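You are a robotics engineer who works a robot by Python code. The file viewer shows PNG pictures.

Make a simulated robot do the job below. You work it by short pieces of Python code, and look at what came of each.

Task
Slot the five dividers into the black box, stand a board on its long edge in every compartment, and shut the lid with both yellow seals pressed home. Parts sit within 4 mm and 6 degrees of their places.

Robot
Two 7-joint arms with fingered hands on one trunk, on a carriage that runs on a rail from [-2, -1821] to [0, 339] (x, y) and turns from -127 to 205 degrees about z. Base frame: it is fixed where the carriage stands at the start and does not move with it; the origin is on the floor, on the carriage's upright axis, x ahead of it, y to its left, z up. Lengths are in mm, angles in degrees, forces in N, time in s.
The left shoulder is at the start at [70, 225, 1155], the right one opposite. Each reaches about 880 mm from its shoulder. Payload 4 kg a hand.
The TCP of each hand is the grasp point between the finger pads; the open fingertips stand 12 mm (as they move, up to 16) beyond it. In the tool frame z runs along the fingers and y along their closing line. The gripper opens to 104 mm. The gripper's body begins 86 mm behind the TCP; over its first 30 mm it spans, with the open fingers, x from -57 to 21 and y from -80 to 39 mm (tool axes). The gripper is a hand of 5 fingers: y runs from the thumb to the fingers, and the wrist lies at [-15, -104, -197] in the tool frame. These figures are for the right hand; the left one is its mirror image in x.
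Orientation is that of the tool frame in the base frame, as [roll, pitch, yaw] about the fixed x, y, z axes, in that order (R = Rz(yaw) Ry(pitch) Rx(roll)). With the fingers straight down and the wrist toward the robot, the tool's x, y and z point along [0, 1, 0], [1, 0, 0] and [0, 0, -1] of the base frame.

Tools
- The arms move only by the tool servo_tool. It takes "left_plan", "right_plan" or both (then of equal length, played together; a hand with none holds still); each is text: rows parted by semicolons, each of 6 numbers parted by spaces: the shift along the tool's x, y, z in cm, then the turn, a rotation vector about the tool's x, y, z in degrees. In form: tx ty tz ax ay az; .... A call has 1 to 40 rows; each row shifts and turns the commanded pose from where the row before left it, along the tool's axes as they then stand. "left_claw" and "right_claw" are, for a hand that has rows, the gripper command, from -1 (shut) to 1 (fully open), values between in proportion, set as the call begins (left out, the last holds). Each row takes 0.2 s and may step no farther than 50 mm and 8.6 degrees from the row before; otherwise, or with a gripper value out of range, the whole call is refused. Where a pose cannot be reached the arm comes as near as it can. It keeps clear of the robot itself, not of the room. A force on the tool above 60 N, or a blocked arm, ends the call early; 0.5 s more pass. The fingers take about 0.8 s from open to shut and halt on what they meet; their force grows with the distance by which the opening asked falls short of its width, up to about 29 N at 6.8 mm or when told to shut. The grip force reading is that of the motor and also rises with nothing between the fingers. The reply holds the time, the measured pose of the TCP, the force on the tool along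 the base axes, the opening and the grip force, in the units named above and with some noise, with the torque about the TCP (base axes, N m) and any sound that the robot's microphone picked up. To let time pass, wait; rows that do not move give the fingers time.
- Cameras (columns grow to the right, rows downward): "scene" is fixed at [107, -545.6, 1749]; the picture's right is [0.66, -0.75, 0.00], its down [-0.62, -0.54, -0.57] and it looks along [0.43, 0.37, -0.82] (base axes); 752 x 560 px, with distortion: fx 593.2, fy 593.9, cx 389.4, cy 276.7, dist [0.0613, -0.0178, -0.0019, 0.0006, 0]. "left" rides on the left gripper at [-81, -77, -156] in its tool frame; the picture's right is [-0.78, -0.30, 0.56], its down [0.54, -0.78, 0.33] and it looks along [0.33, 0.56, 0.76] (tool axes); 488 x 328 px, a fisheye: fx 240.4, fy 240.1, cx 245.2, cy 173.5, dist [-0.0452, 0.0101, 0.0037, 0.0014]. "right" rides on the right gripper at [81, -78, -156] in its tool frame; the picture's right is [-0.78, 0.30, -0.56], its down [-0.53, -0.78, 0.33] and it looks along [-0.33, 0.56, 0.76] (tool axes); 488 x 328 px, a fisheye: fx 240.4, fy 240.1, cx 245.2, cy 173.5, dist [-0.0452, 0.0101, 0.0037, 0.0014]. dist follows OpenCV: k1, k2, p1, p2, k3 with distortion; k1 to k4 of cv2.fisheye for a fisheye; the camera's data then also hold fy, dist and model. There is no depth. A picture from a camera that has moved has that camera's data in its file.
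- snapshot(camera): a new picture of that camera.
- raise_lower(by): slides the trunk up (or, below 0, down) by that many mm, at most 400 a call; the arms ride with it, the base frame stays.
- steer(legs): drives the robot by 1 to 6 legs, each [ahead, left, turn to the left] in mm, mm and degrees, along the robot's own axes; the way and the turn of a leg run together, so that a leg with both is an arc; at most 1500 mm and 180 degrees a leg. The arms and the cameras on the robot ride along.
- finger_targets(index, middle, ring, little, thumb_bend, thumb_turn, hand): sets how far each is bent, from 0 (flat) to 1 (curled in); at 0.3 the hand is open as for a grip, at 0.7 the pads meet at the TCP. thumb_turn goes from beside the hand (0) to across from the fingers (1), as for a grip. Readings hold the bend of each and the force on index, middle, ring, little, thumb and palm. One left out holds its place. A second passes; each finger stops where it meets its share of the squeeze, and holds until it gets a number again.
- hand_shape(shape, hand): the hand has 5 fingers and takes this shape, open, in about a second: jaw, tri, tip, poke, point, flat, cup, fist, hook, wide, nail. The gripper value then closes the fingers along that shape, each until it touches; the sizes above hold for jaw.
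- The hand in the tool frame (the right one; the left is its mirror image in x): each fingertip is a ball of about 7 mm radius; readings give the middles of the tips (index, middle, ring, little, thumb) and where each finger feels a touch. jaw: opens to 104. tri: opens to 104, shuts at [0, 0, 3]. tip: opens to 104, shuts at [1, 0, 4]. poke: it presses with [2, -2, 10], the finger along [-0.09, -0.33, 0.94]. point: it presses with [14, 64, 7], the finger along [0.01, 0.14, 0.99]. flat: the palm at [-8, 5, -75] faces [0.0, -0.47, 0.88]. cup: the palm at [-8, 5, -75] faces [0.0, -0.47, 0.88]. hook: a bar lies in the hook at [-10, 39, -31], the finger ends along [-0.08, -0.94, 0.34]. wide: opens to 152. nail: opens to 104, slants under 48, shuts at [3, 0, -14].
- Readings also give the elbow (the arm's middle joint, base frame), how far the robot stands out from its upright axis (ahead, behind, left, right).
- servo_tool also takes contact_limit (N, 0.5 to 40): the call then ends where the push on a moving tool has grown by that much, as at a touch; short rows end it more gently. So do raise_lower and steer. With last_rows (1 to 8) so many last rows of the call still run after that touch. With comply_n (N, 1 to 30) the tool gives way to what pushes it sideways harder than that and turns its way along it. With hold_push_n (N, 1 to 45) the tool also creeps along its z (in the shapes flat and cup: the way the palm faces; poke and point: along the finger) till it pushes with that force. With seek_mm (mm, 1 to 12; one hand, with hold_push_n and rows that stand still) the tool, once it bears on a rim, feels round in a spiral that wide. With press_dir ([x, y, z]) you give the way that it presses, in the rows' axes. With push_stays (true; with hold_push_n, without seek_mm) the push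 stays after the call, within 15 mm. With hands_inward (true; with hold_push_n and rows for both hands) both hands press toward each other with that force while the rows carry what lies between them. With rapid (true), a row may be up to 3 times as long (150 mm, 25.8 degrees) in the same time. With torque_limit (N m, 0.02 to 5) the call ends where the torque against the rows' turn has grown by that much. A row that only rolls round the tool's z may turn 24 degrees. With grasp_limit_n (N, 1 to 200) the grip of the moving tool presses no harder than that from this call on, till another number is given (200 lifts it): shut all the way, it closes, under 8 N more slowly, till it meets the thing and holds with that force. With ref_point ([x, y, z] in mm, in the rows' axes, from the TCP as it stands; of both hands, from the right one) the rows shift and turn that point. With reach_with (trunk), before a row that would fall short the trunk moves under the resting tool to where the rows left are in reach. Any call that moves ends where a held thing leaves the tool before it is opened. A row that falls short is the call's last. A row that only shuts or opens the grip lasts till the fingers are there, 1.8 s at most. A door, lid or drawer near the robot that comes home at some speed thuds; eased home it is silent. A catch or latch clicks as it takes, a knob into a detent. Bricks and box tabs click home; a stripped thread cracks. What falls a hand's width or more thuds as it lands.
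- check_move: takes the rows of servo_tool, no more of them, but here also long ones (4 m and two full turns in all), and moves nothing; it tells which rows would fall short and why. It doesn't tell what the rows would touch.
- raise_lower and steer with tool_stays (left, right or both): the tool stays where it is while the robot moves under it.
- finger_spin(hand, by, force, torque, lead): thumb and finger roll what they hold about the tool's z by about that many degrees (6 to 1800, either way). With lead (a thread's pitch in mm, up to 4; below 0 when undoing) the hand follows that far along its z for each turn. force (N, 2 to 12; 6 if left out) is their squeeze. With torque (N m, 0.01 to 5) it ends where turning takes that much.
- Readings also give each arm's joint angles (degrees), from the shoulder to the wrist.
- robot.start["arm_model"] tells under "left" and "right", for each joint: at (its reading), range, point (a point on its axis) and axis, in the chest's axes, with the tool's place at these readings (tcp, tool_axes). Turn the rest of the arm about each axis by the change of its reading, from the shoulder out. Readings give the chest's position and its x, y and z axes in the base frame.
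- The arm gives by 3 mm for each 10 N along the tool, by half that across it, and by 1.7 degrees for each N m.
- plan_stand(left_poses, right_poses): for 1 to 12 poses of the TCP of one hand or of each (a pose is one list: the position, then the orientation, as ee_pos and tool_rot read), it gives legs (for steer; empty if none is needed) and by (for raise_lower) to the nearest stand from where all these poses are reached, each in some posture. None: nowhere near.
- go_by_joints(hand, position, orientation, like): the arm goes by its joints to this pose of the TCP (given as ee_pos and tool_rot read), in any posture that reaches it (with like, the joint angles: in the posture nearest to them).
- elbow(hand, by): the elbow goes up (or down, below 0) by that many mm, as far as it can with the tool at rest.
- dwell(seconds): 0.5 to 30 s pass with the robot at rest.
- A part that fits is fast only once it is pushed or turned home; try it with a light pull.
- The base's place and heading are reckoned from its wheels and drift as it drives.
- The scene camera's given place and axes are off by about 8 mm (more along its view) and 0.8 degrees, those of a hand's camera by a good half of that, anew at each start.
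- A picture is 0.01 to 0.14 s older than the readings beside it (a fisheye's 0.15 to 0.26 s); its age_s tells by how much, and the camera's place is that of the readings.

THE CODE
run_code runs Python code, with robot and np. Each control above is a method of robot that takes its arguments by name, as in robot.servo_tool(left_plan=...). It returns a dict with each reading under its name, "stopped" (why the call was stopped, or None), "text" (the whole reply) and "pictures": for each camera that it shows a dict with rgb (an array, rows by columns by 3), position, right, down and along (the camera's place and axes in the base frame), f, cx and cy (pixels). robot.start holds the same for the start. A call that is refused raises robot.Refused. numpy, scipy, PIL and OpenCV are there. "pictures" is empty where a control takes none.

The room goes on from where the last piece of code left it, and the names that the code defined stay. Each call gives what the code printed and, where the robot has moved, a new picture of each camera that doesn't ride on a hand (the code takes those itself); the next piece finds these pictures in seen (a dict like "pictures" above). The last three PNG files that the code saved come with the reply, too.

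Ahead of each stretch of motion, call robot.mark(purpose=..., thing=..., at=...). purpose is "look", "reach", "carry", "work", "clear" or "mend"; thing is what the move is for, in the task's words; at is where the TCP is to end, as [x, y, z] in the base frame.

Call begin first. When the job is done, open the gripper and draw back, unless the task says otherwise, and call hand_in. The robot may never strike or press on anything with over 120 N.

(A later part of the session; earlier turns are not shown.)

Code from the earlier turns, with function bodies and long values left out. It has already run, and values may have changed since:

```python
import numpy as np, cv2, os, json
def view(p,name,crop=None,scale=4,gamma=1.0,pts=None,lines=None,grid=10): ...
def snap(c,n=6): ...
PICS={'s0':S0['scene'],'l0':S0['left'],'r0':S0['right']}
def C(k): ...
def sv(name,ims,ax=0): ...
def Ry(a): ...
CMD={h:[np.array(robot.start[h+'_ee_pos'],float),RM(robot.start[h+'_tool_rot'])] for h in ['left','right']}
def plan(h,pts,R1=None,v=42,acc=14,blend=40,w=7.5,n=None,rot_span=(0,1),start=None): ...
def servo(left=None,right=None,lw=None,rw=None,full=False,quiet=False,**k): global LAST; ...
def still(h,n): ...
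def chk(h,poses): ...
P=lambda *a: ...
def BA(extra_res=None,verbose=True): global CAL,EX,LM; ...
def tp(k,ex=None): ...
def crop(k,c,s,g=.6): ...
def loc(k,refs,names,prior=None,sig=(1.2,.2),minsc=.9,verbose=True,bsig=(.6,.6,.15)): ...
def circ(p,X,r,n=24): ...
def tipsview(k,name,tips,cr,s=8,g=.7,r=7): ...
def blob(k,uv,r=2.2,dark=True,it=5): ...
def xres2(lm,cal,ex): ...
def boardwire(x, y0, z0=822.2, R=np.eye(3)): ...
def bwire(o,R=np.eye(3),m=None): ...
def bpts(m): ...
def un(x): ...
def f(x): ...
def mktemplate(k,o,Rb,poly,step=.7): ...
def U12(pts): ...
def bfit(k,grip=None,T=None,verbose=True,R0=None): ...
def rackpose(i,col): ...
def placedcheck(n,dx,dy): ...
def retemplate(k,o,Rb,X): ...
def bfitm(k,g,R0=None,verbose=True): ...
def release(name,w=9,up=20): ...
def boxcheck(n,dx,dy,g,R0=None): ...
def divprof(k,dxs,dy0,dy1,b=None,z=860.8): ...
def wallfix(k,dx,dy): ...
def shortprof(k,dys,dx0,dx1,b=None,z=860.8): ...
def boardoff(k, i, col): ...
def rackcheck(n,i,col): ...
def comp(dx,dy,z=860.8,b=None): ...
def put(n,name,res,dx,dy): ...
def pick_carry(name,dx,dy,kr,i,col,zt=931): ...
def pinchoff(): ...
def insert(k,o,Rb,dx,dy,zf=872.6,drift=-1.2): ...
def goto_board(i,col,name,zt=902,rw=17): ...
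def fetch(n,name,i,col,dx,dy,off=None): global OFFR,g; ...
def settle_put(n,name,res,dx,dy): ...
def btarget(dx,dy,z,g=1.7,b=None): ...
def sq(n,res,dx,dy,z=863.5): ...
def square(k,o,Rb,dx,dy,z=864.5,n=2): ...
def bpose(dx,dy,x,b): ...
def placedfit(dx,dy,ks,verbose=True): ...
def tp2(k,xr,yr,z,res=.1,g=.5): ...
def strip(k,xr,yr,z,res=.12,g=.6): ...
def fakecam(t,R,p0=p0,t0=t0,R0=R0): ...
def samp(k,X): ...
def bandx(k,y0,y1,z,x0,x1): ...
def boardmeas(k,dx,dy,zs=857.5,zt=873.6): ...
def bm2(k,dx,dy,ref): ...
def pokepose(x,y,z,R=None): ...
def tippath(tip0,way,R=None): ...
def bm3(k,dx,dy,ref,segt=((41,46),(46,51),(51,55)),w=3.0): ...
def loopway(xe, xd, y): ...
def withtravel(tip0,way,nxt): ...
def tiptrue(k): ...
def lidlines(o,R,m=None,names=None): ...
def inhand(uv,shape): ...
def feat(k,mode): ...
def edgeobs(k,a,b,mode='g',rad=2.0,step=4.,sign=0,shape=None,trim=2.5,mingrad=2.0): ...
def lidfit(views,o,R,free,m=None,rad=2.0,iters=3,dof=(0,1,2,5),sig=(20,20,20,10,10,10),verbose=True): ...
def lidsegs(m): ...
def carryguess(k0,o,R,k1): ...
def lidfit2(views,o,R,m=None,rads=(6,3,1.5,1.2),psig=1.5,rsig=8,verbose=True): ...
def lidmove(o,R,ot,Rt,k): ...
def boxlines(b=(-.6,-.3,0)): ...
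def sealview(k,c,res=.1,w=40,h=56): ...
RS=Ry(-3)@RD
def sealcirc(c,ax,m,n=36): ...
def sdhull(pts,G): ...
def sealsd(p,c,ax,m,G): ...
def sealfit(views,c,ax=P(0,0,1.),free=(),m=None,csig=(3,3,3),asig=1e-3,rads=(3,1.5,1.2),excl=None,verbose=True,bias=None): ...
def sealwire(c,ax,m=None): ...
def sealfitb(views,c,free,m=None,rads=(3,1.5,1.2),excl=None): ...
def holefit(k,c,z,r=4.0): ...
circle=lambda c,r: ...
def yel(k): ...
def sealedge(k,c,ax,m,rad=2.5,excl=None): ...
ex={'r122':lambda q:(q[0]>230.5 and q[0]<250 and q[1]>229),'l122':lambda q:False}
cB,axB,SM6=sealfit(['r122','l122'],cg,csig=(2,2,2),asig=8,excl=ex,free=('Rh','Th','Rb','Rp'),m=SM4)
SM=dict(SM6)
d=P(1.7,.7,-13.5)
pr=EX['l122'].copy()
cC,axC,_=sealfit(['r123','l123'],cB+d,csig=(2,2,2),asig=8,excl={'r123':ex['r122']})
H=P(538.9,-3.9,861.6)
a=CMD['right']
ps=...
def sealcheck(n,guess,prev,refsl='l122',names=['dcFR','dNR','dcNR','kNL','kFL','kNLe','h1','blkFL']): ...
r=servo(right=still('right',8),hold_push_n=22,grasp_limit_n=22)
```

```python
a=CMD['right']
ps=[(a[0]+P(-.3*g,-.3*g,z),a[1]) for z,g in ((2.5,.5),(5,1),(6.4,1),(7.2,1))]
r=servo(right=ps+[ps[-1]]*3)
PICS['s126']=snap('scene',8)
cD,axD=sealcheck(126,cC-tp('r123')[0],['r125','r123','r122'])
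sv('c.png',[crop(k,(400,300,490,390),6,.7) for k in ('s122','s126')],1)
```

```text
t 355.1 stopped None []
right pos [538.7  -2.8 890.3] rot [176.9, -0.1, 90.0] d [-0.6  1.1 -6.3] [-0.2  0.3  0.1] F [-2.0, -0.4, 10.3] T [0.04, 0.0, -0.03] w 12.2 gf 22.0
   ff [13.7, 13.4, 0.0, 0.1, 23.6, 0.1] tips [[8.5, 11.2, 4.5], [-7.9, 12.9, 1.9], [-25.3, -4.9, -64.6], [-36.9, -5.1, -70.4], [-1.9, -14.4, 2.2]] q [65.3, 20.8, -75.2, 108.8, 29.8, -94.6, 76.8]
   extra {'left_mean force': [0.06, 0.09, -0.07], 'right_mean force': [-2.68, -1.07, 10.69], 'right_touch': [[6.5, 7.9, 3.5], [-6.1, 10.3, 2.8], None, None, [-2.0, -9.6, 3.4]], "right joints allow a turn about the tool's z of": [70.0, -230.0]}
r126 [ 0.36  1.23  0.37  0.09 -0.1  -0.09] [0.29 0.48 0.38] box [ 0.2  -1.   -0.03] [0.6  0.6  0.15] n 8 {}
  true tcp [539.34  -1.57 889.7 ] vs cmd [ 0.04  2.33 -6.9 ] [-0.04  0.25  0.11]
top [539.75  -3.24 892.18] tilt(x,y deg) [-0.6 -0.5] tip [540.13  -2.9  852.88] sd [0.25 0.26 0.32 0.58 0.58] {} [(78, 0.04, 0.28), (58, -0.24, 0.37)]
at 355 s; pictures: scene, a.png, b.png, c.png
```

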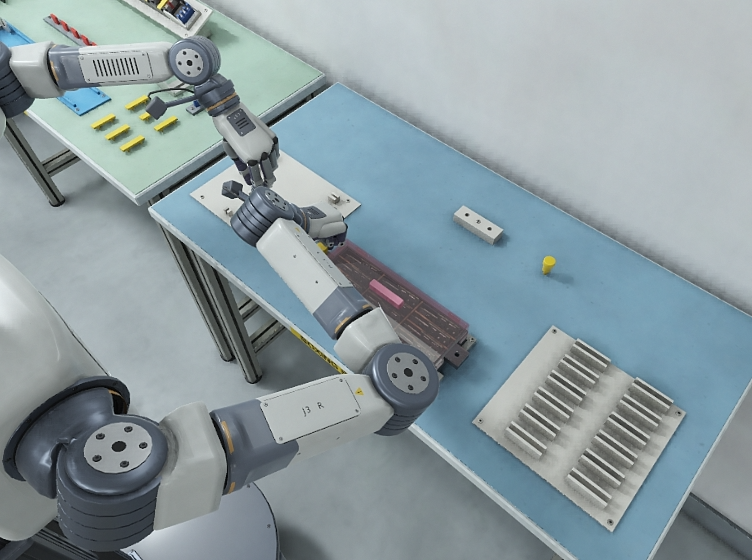

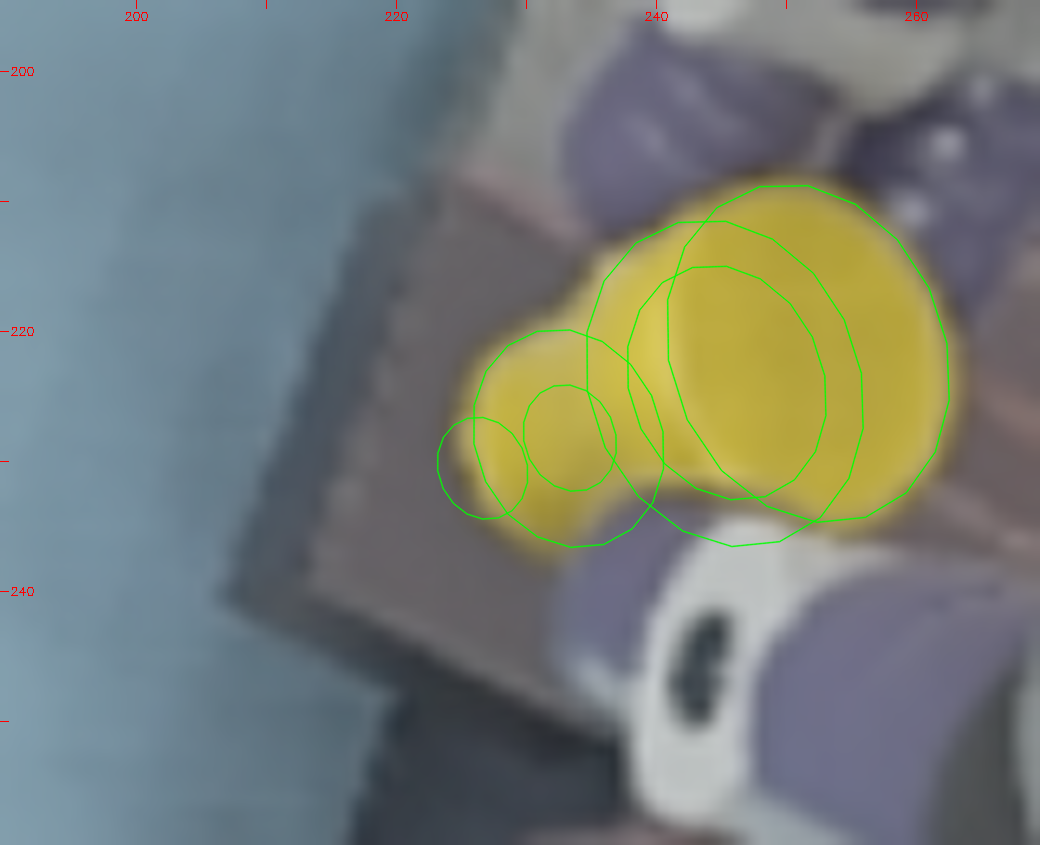

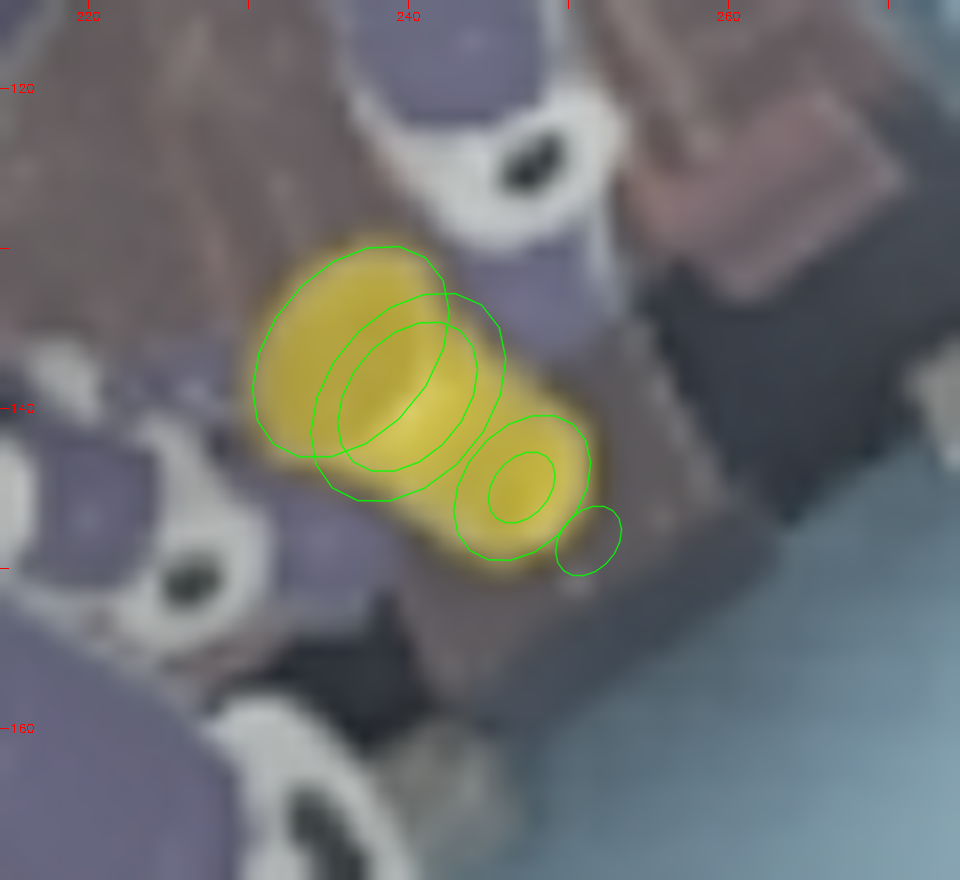

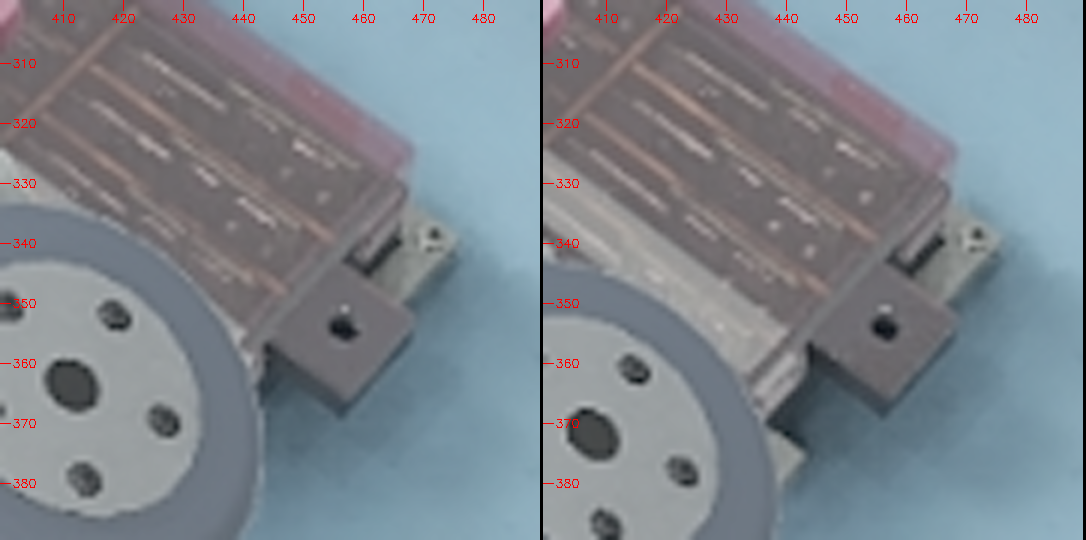

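```python
a=CMD['right']
ps=[(a[0]+P(-.5*g,-.3*g,z),a[1]) for z,g in ((3,.5),(5.5,1),(7,1),(8,1))]
r=servo(right=ps+[ps[-1]]*3)
cD,axD=sealcheck(127,cC-tp('r123')[0],['r126','r125','r123'])
```

```text
t 357.0 stopped None []
right pos [538.8  -3.3 892.1] rot [177.3, 0.1, 90.0] d [ -0.    0.9 -12.5] [-0.4  0.7  0.1] F [-0.5, 1.6, -2.6] T [0.05, 0.0, 0.04] w 10.5 gf 21.9
   ff [12.9, 12.4, 0.1, 0.0, 20.3, 0.0] tips [[9.2, 12.2, 4.1], [-9.7, 13.3, 2.0], [-24.4, -3.4, -66.5], [-36.9, -5.1, -70.4], [-2.3, -15.3, 3.7]] q [65.5, 20.7, -74.9, 108.9, 30.2, -95.2, 76.5]
   extra {'left_mean force': [0.06, 0.07, -0.04], 'right_mean force': [-0.73, 0.53, -2.25], 'right_touch': [[8.4, 8.8, 3.9], [-5.6, 10.6, 4.2], None, None, [-0.5, -10.2, 2.5]], "right joints allow a turn about the tool's z of": [80.0, -230.0]}
r127 [-1.91  0.13  1.57  0.07  0.06  0.04] [0.33 0.5  0.42] box [ 0.2  -1.   -0.03] [0.6  0.6  0.15] n 7 {'dcNR': [0.0, -0.4]}
  true tcp [539.59  -1.94 891.46] vs cmd [  0.79   2.26 -13.14] [-0.34  0.63  0.13]
top [539.5   -2.71 893.94] tilt(x,y deg) [-0.  -0.8] tip [539.51  -2.15 854.65] sd [0.25 0.26 0.32 0.51 0.52] {} [(78, -0.03, 0.27), (54, -0.25, 0.33)]
at 357 s; pictures: scene, a.png, b.png
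```

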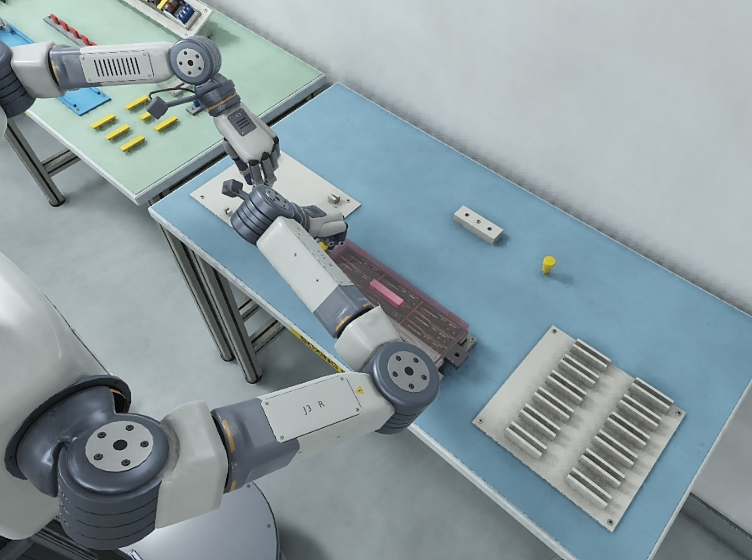

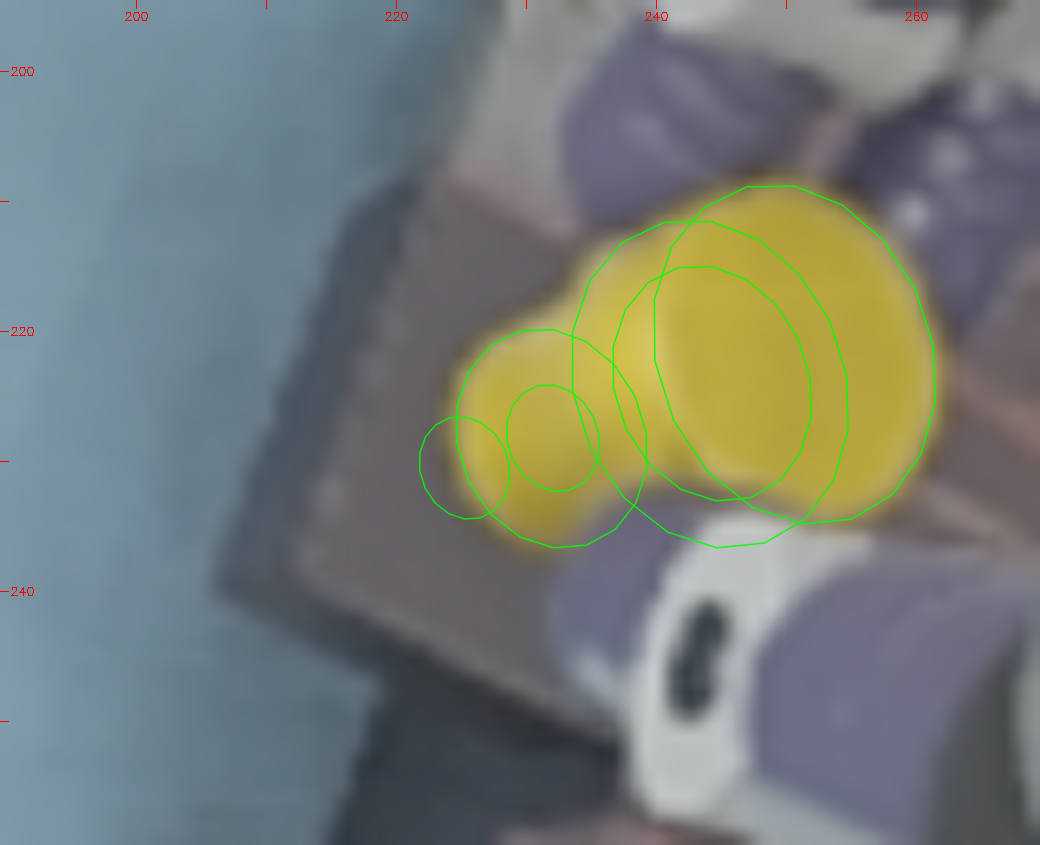

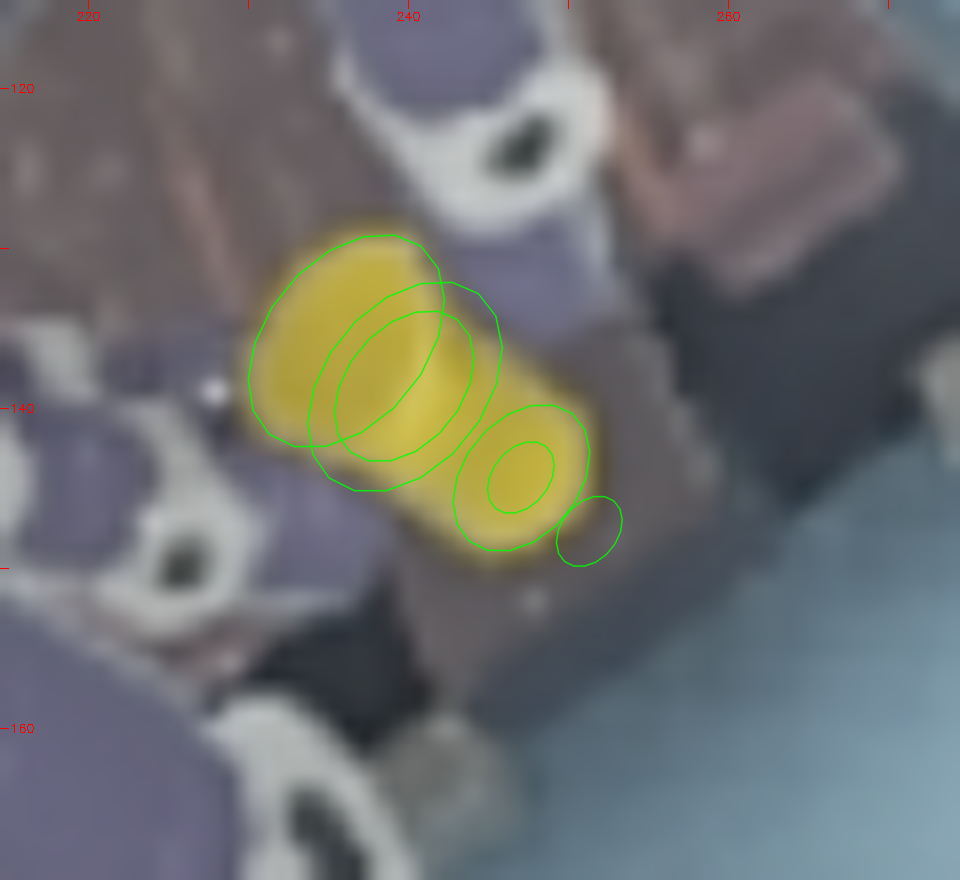

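```python
robot.mark(purpose='clear',thing='first yellow seal',at=[545,-8,925])
t_,R_=tp('r127'); a=CMD['right']
ps=[(a[0]+P(0,0,-1.4),a[1])]*2
r=servo(right=ps,quiet=True)
r=servo(right=still('right',2),rw=31)
off=t_-a[0]; print(off)
off=off+P(1.5,-2,-1.5)
robot.mark(purpose='reach',thing='second yellow seal',at=[813,-328,860])
a=CMD['right']
ps=plan('right',[a[0]+P(0,0,32),P(790,-300,915)-off,P(812,-327.5,880)-off],RS,blend=22)
chk('right',ps)
r=servo(right=ps+[ps[-1]]*2)
PICS['r128']=snap('right',10); PICS['s128']=snap('scene',8); PICS['l128']=snap('left',10)
loc('r128',['r119','r120','r114'],['h1','h2','hm','blkFL','blkFR','bFL','bcFL'])
S2=P(813.8,-327.6,861.0)
c_,_,_=sealfit(['r128'],S2,csig=(3,3,.3))
view(C('r128'),'a.png',scale=3,gamma=.9,lines=sealwire(c_,P(0,0,1.)))
view(C('s128'),'b.png',crop=(290,220,420,330),scale=8,gamma=.8)
view(C('l128'),'c.png',crop=(200,90,300,180),scale=10,gamma=.8)
```

```text
t 359.7 stopped None []
right pos [538.8  -3.2 892.1] rot [177.3, 0.1, 90.0] d [ -0.    1.  -11.1] [-0.4  0.7  0.1] F [0.0, -0.2, -0.6] T [0.0, -0.02, -0.01] w 31.1 gf 0.0
   ff [0.0, 0.0, 0.0, 0.0, 0.0, 0.1] tips [[9.1, 23.3, 4.4], [-9.0, 23.0, 4.8], [-25.3, -7.2, -55.5], [-36.5, -8.4, -62.6], [0.6, -24.6, 2.3]] q [65.5, 20.7, -74.9, 108.8, 30.2, -95.2, 76.5]
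   extra {'left_mean force': [0.04, -0.17, 0.17], 'right_mean force': [-0.07, 0.15, -0.23], "right joints allow a turn about the tool's z of": [80.0, -230.0]}
[  0.79033416   2.26446122 -13.13995979]
every row is in reach
right fingertips at the last pose, as now bent (base frame): [[834.0, -318.0, 878.0], [834.0, -336.0, 878.0], [801.0, -352.0, 937.0], [799.0, -363.0, 943.0], [787.0, -327.0, 877.0]]
t 363.1 stopped None []
right pos [ 811.6 -326.6  881.7] rot [177.6, 0.3, 90.1] d [  1.9   1.2 -12.9] [-0.3  0.6  0.1] F [0.3, -0.1, 0.3] T [-0.03, -0.01, -0.03] w 31.1 gf 0.0
   ff [0.0, 0.0, 0.0, 0.0, 0.0, 0.1] tips [[9.1, 23.3, 4.4], [-8.9, 21.8, 3.8], [-24.8, -6.6, -54.4], [-36.3, -7.7, -62.3], [0.6, -24.6, 2.3]] q [75.0, 24.9, -60.6, 33.9, 59.1, -51.7, 6.5]
   extra {'left_mean force': [-0.13, -0.11, 0.19], 'right_mean force': [0.21, -0.3, 0.43], "right joints allow a turn about the tool's z of": [50.0, -10.0]}
r128 [ 0.9   0.05  0.1  -0.   -0.06 -0.07] [0.64 0.59 0.65] box [ 0.2  -1.   -0.03] [0.6  0.6  0.15] n 5 {}
  true tcp [ 812.43 -326.49  881.28] vs cmd [  2.72   1.27 -13.36] [-0.3   0.49  0.05]
top [ 813.81 -328.88  861.2 ] tilt(x,y deg) [-0. -0.] tip [ 813.81 -328.88  821.9 ] sd [0.14 0.15 0.27 0.   0.  ] {} [(97, 0.07, 0.15)]
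at 363 s; pictures: scene, a.png, b.png, c.png
```

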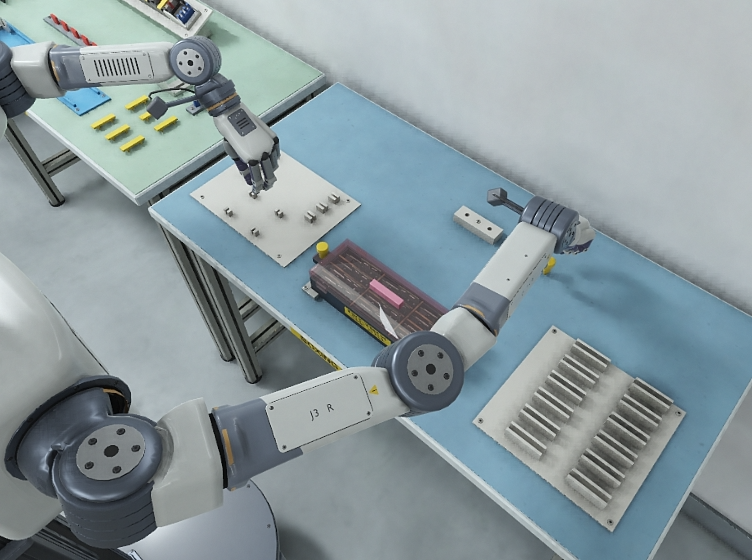

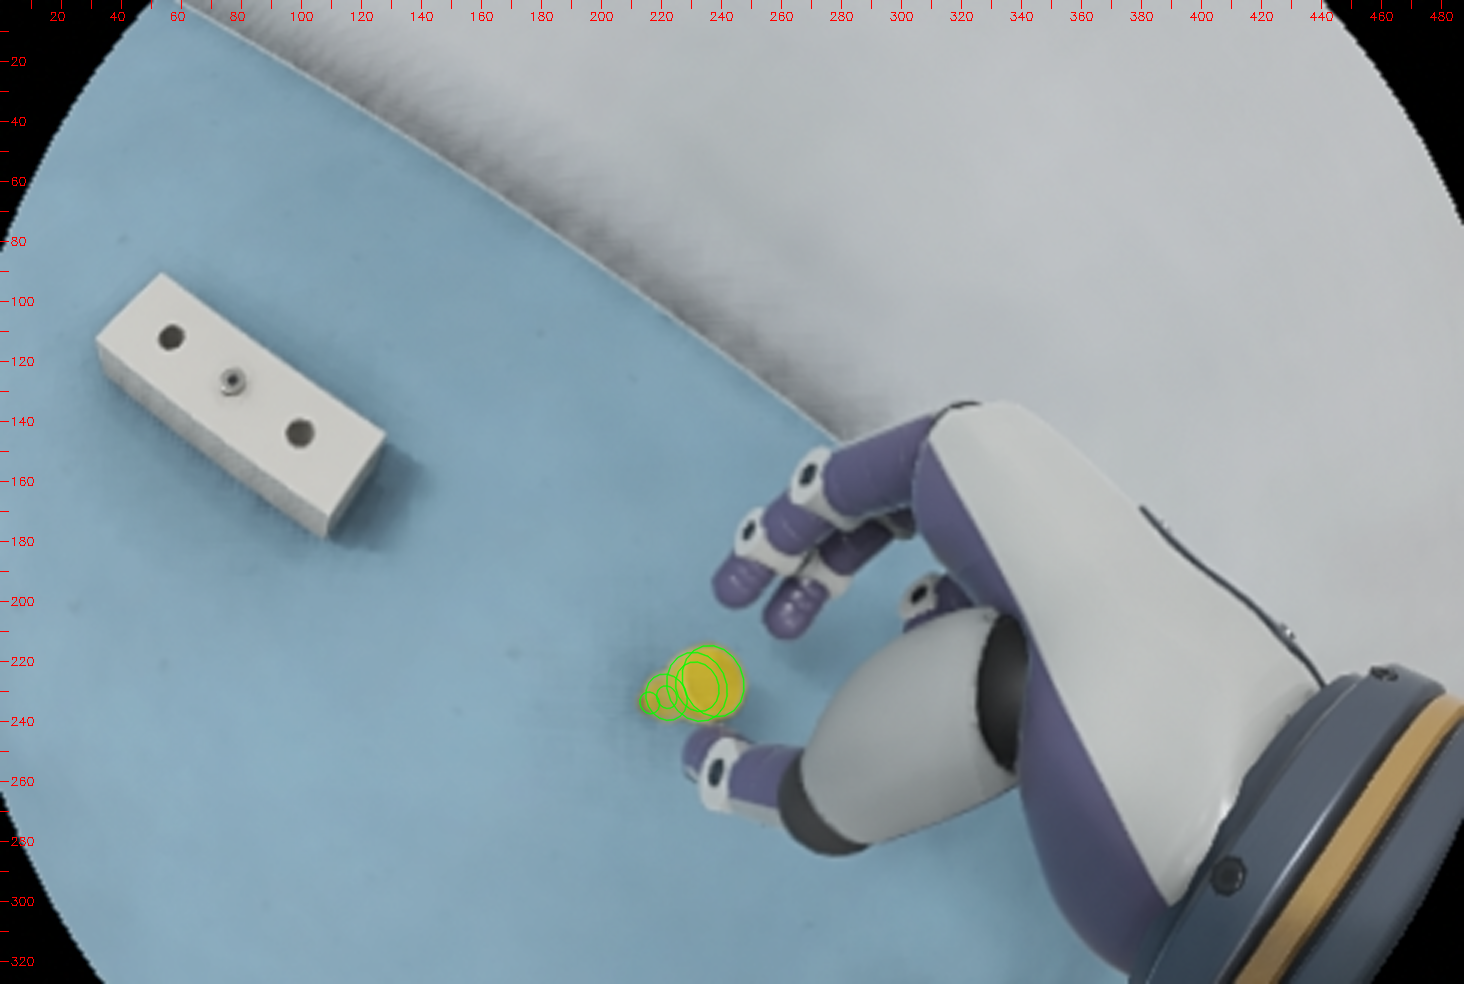

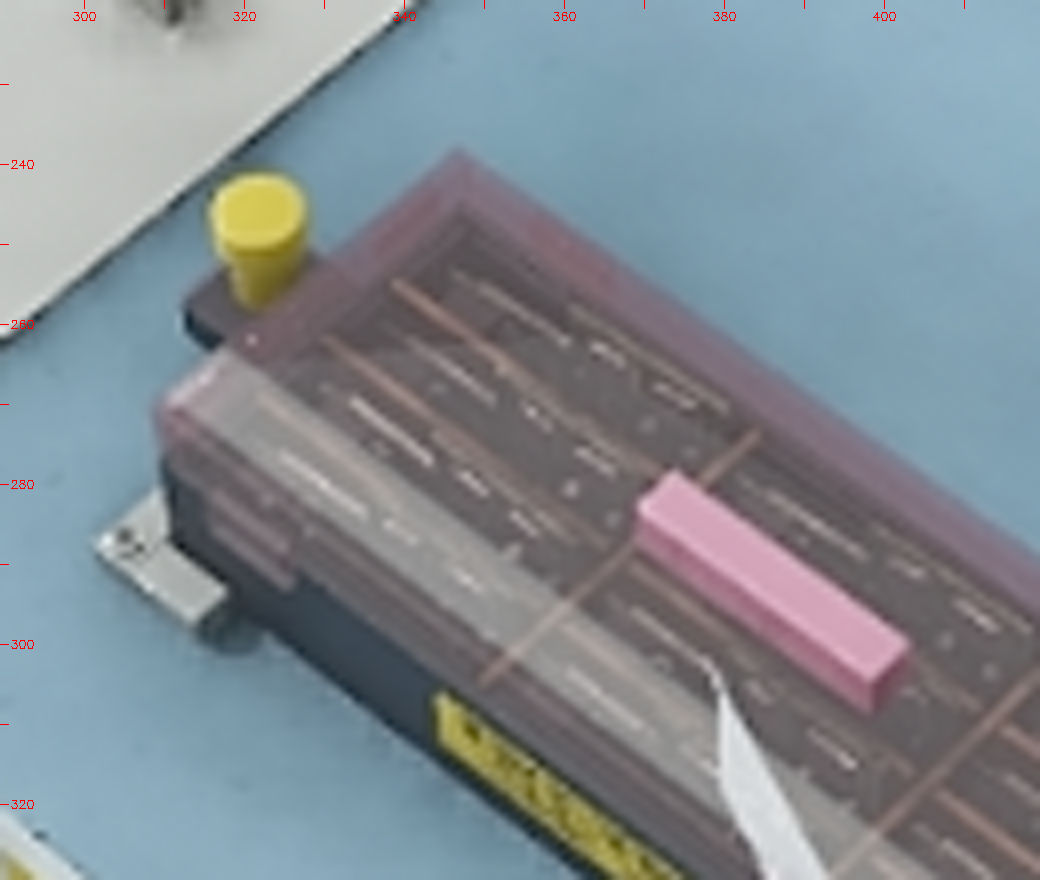

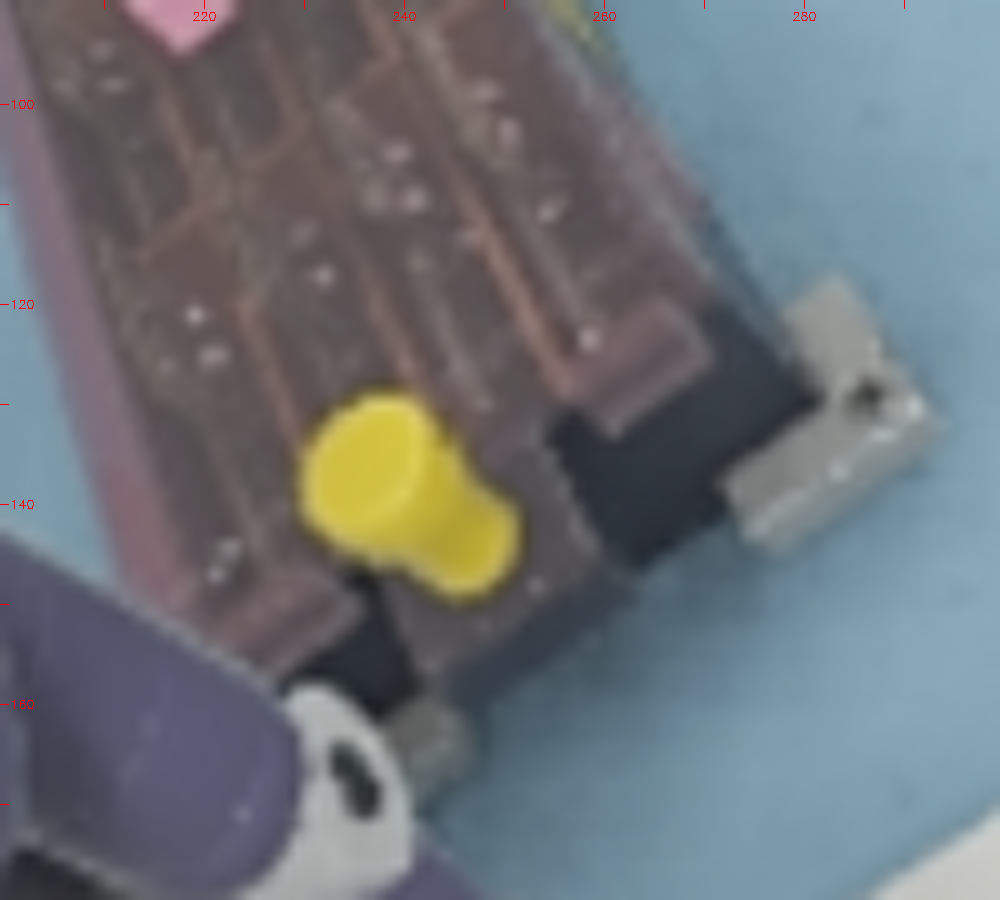

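```python
cr,_,_=sealfit(['r120'],P(813.8,-254.5,861.2),csig=(3,3,.05)); print('seal1 rel tcp',cr-tp('r120')[0])
c_,_,_=sealfit(['r128'],P(813.8,-328.5,861.2),csig=(3,3,.05))
t_,_=tp('r128'); d=c_+P(-1.0,0.7,-1.5)-t_; print(d)
a=CMD['right']; Rn=Ry(-.5)@a[1]
ps=[(a[0]+d*P(g,g,f),Rn) for f,g in ((.2,.6),(.45,1),(.7,1),(.9,1),(1.,1))]
r=servo(right=ps+[ps[-1]]*2,rw=29)
PICS['r129']=snap('right',10)
loc('r129',['r128'],['h1','h2','hm','blkFL','blkFR'])
c_,_,_=sealfit(['r129'],c_,csig=(3,3,.05)); t_,R_=tp('r129'); print('seal2 rel tcp',c_-t_)
sv('a.png',[crop(k,(200,170,290,265),7,1.) for k in ('r120','r129')],1)
```

```text
top [ 814.36 -254.95  861.21] tilt(x,y deg) [-0. -0.] tip [ 814.36 -254.95  821.91] sd [0.07 0.07 0.05 0.   0.  ] {} [(109, 0.04, 0.18)]
seal1 rel tcp [ 1.14562641 -0.68043607  1.49229637]
top [ 813.8  -328.88  861.21] tilt(x,y deg) [-0. -0.] tip [ 813.8  -328.88  821.91] sd [0.07 0.07 0.05 0.   0.  ] {} [(97, 0.07, 0.15)]
[  0.36720444  -1.68169708 -21.57099592]
t 364.6 stopped None []
right pos [ 811.4 -330.   859.1] rot [177.1, 0.2, 90.1] d [  1.3  -0.6 -14. ] [-0.2  0.6  0.1] F [0.5, -0.4, -1.2] T [-0.02, 0.01, 0.0] w 27.8 gf 0.1
   ff [0.0, 0.0, 0.0, 0.0, 0.0, 0.0] tips [[8.9, 20.6, 4.1], [-8.3, 20.7, 3.8], [-24.8, -6.6, -54.4], [-36.3, -7.7, -62.3], [-0.5, -21.6, 2.9]] q [73.2, 24.2, -60.1, 32.0, 59.1, -48.9, 5.3]
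   extra {'left_mean force': [-0.28, 0.18, 0.02], 'right_mean force': [-0.26, 0.26, -0.32], "right joints allow a turn about the tool's z of": [50.0, -10.0]}
r129 [ 2.59 -0.78  0.73 -0.03 -0.14 -0.07] [0.59 0.53 0.61] box [ 0.2  -1.   -0.03] [0.6  0.6  0.15] n 5 {}
  true tcp [ 812.63 -329.08  859.36] vs cmd [  2.56   0.36 -13.71] [-0.3   0.55  0.  ]
top [ 813.82 -329.13  861.22] tilt(x,y deg) [-0. -0.] tip [ 813.82 -329.13  821.92] sd [0.07 0.07 0.05 0.   0.  ] {} [(110, 0.12, 0.18)]
seal2 rel tcp [ 1.18904103 -0.04961484  1.85615416]
at 365 s; pictures: scene, a.png
```

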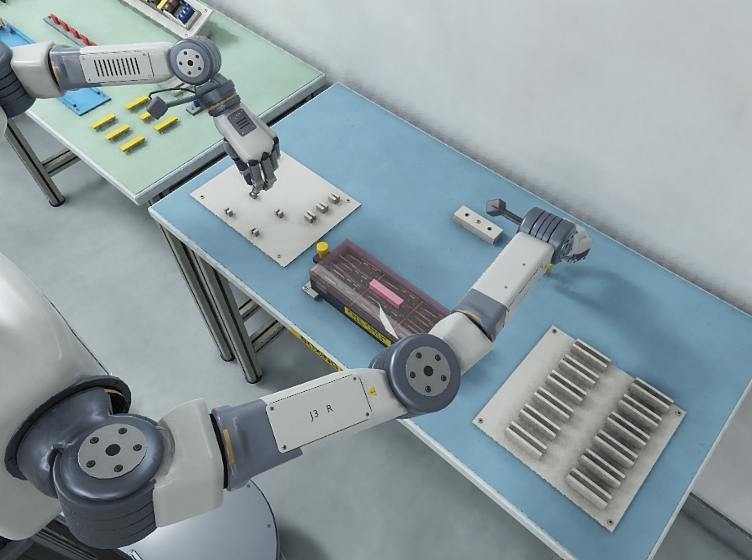

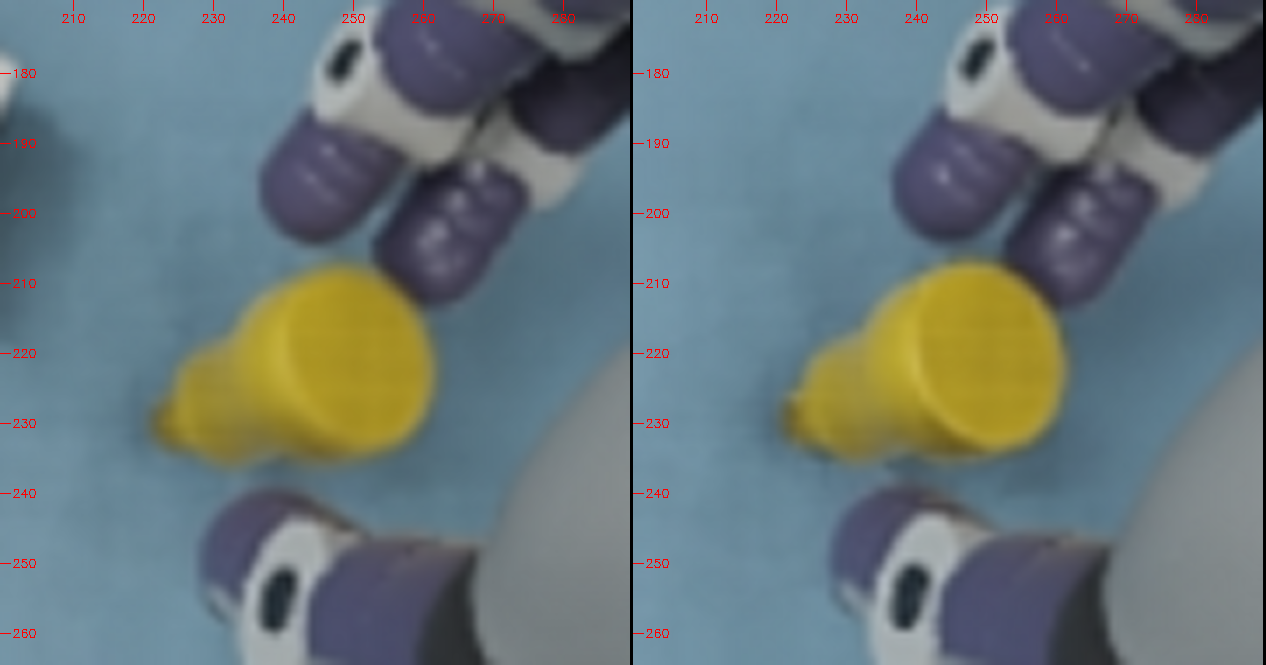

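```python
r=servo(right=still('right',2),rw=0,grasp_limit_n=6)
print(r['right_touch'])
if 11<r['right_grip_width']<18 and min(np.array(r['right_finger forces'])[[0,1,4]])>.8:
    robot.mark(purpose='carry',thing='second yellow seal',at=[539,-320,895])
    a=CMD['right']; off=tp('r129')[0]-a[0]+P(-1.3,0.5,1.5)
    tgt=P(538.8,-319.3,914)-off
    ps=still('right',1)+plan('right',[a[0]+P(0,0,45),P(720,-327,935)-off,P(560,-321,936)-off,tgt],a[1],blend=25,acc=12)
    r=servo(right=ps+[ps[-1]]*2,grasp_limit_n=16)
    print(r['right_touch'])
    PICS['r130']=snap('right',10); PICS['s130']=snap('scene',10); PICS['l130']=snap('left',10)
    loc('r130',['r103','r105','r101','r97','r93','r99','r91'],['dcFR','h1','h2','blkFL','blkFR','kNR','kFR','kNRc','kNRe','bNL','bFL','bcNL','bcFL','labL','labR','kNL'])
    view(C('r130'),'a.png',scale=3,gamma=.8)
    view(C('s130'),'b.png',crop=(410,290,510,390),scale=10,gamma=.8)
```

```text
t 366.0 stopped None []
right pos [ 811.5 -329.9  859. ] rot [177.1, 0.2, 90.1] d [  1.4  -0.5 -14.1] [-0.2  0.6  0.1] F [0.1, 0.4, 0.1] T [-0.03, -0.05, 0.01] w 15.0 gf 4.4
   ff [2.9, 1.7, 0.0, 0.0, 3.9, 0.0] tips [[8.8, 14.4, 4.2], [-8.3, 15.4, 3.7], [-25.9, -7.2, -59.0], [-35.8, -7.8, -64.9], [-0.4, -15.9, 3.0]] q [73.2, 24.2, -60.1, 32.0, 59.0, -48.9, 5.3]
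   extra {'left_mean force': [0.0, -0.03, 0.09], 'right_mean force': [0.07, -0.03, 0.0], 'right_touch': [[6.3, 9.9, 5.7], [-5.1, 10.1, 3.6], None, None, [-1.2, -10.2, 3.6]], "right joints allow a turn about the tool's z of": [50.0, -10.0]}
[[6.3, 9.9, 5.7], [-5.1, 10.1, 3.6], None, None, [-1.2, -10.2, 3.6]]
t 369.1 stopped None []
right pos [ 538.1 -319.9  917.2] rot [177.1, 0.2, 90.1] d [ 0.6  0.3 -9. ] [-0.2  0.6  0.1] F [-0.1, 0.0, -0.5] T [-0.02, 0.02, -0.01] w 13.3 gf 11.0
   ff [6.7, 4.2, 0.0, 0.0, 10.5, 0.0] tips [[8.8, 12.7, 4.6], [-8.8, 13.4, 2.6], [-25.2, -5.6, -64.8], [-36.9, -5.1, -70.5], [0.0, -15.1, 2.5]] q [57.8, 71.5, -60.6, 118.4, 51.3, -65.7, 49.5]
   extra {'left_mean force': [-0.06, 0.04, -0.14], 'right_mean force': [0.09, -0.39, 0.1], 'right_touch': [[6.3, 8.8, 3.5], [-6.9, 10.0, 3.2], None, None, [0.0, -9.5, 2.8]], "right joints allow a turn about the tool's z of": [120.0, -210.0]}
[[6.3, 8.8, 3.5], [-6.9, 10.0, 3.2], None, None, [0.0, -9.5, 2.8]]
r130 [ 1.23 -0.42  0.97  0.07 -0.17  0.01] [0.38 0.47 0.45] box [ 0.2  -1.   -0.03] [0.6  0.6  0.15] n 9 {}
  true tcp [ 539.1  -319.85  915.22] vs cmd [  1.55   0.31 -10.99] [-0.19  0.57  0.12]
at 369 s; pictures: scene, a.png, b.png
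```

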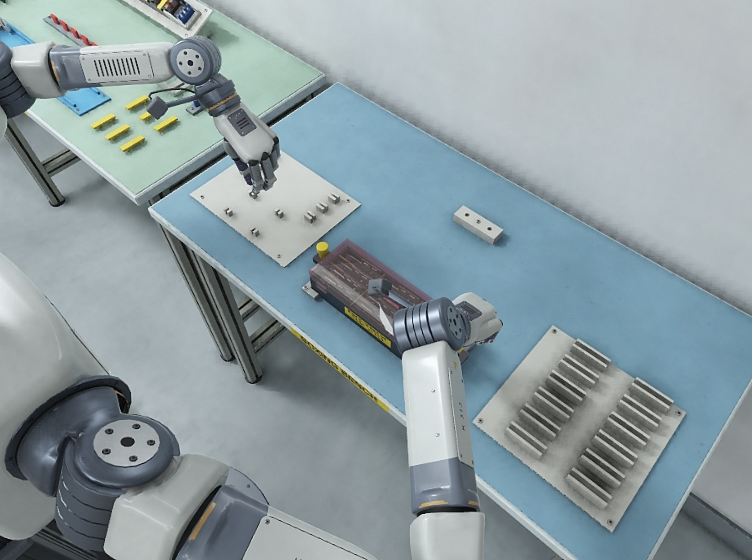

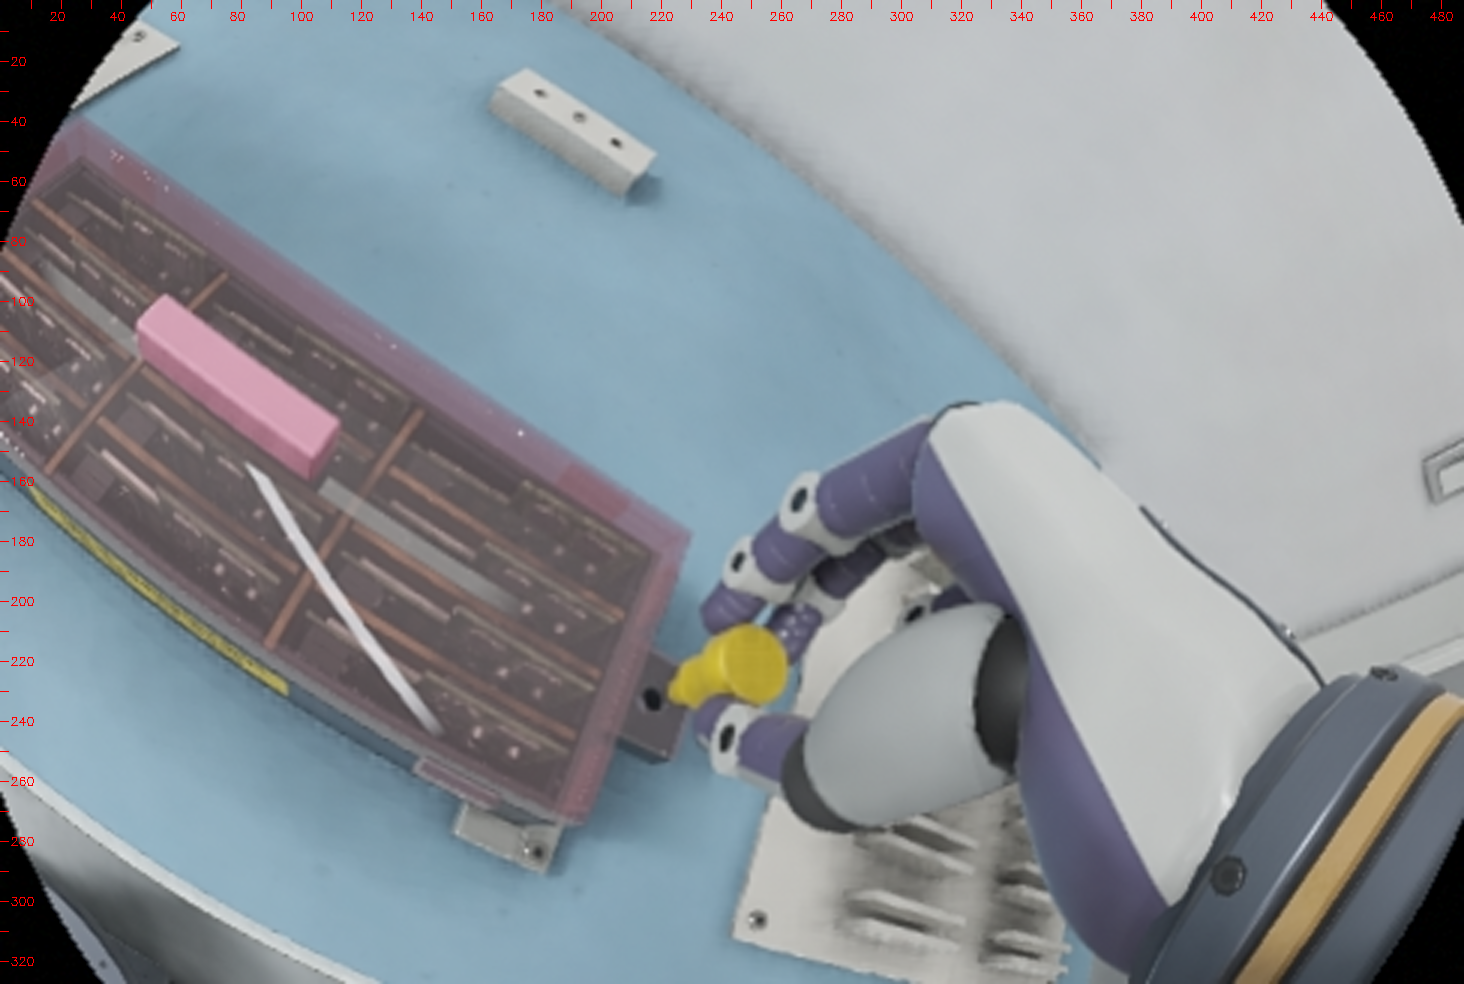

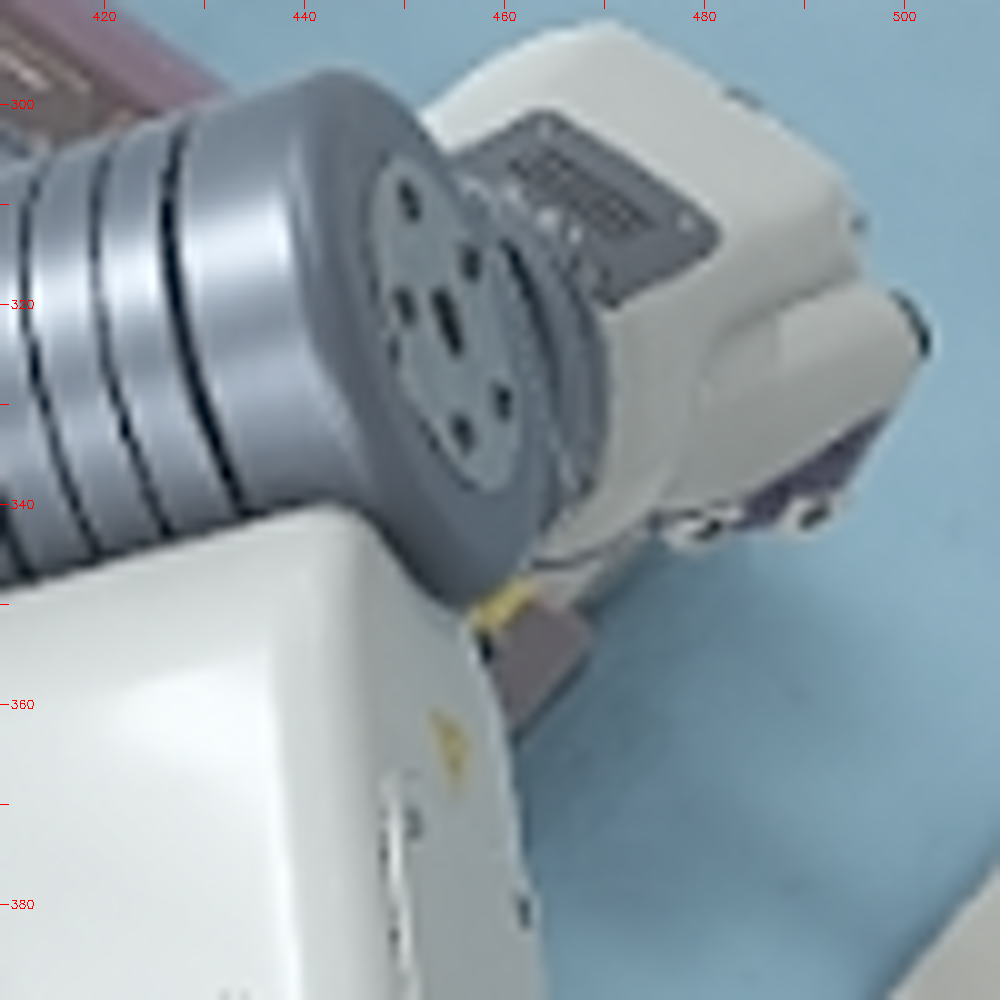

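```python
t_,R_=tp('r130')
exr=lambda q:(q[0]>230.5 and q[0]<250 and q[1]>229)
cE,axE,_=sealfit(['r130'],t_+P(.8,-.3,2.0),csig=(2,2,.3),asig=8,excl={'r130':exr})
print('ref seal1',sealfit(['r122'],tp('r122')[0]+P(.8,-.3,1.7),csig=(2,2,.3),asig=8,excl={'r122':exr})[0])
print(holefit('r130',P(539.6,-319.6,861.6),861.6))
H2=holefit('r130',P(539.6,-319.6,861.6),861.6)[1][0]
view(C('r130'),'a.png',crop=(190,195,270,260),scale=13,gamma=.7,lines=sealwire(cE,axE)+[circle(H2,4.2)])
def stretch(im,lo=1,hi=97):
    f=im.astype(np.float32); a=np.percentile(f[60:-60,100:-100],lo,axis=(0,1)); b=np.percentile(f[60:-60,100:-100],hi,axis=(0,1)); return np.clip((f-a)/(b-a)*255,0,255).astype(np.uint8)
sv('b.png',[stretch(strip('r130',(480,600),(-315,-10),873.6,res=.2,g=1),20,90),stretch(strip('r118',(480,600),(-315,-10),873.6,res=.2,g=1),10,90)])
```

```text
top [ 540.21 -320.91  917.45] tilt(x,y deg) [ 0.1 -0.2] tip [ 540.18 -320.78  878.15] sd [0.22 0.21 0.28 0.33 0.34] {} [(90, 0.07, 0.21)]
top [537.39  -3.9  919.37] tilt(x,y deg) [0.2 1.3] tip [537.23  -4.8  880.08] sd [0.21 0.2  0.28 0.33 0.33] {} [(90, 0.05, 0.23)]
ref seal1 [537.38887443  -3.90182556 919.36874595]
(array([217.12407952, 232.84922854]), array([[ 540.02071331, -320.41789338,  861.6       ]]))
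at 369 s; pictures: a.png, b.png
```

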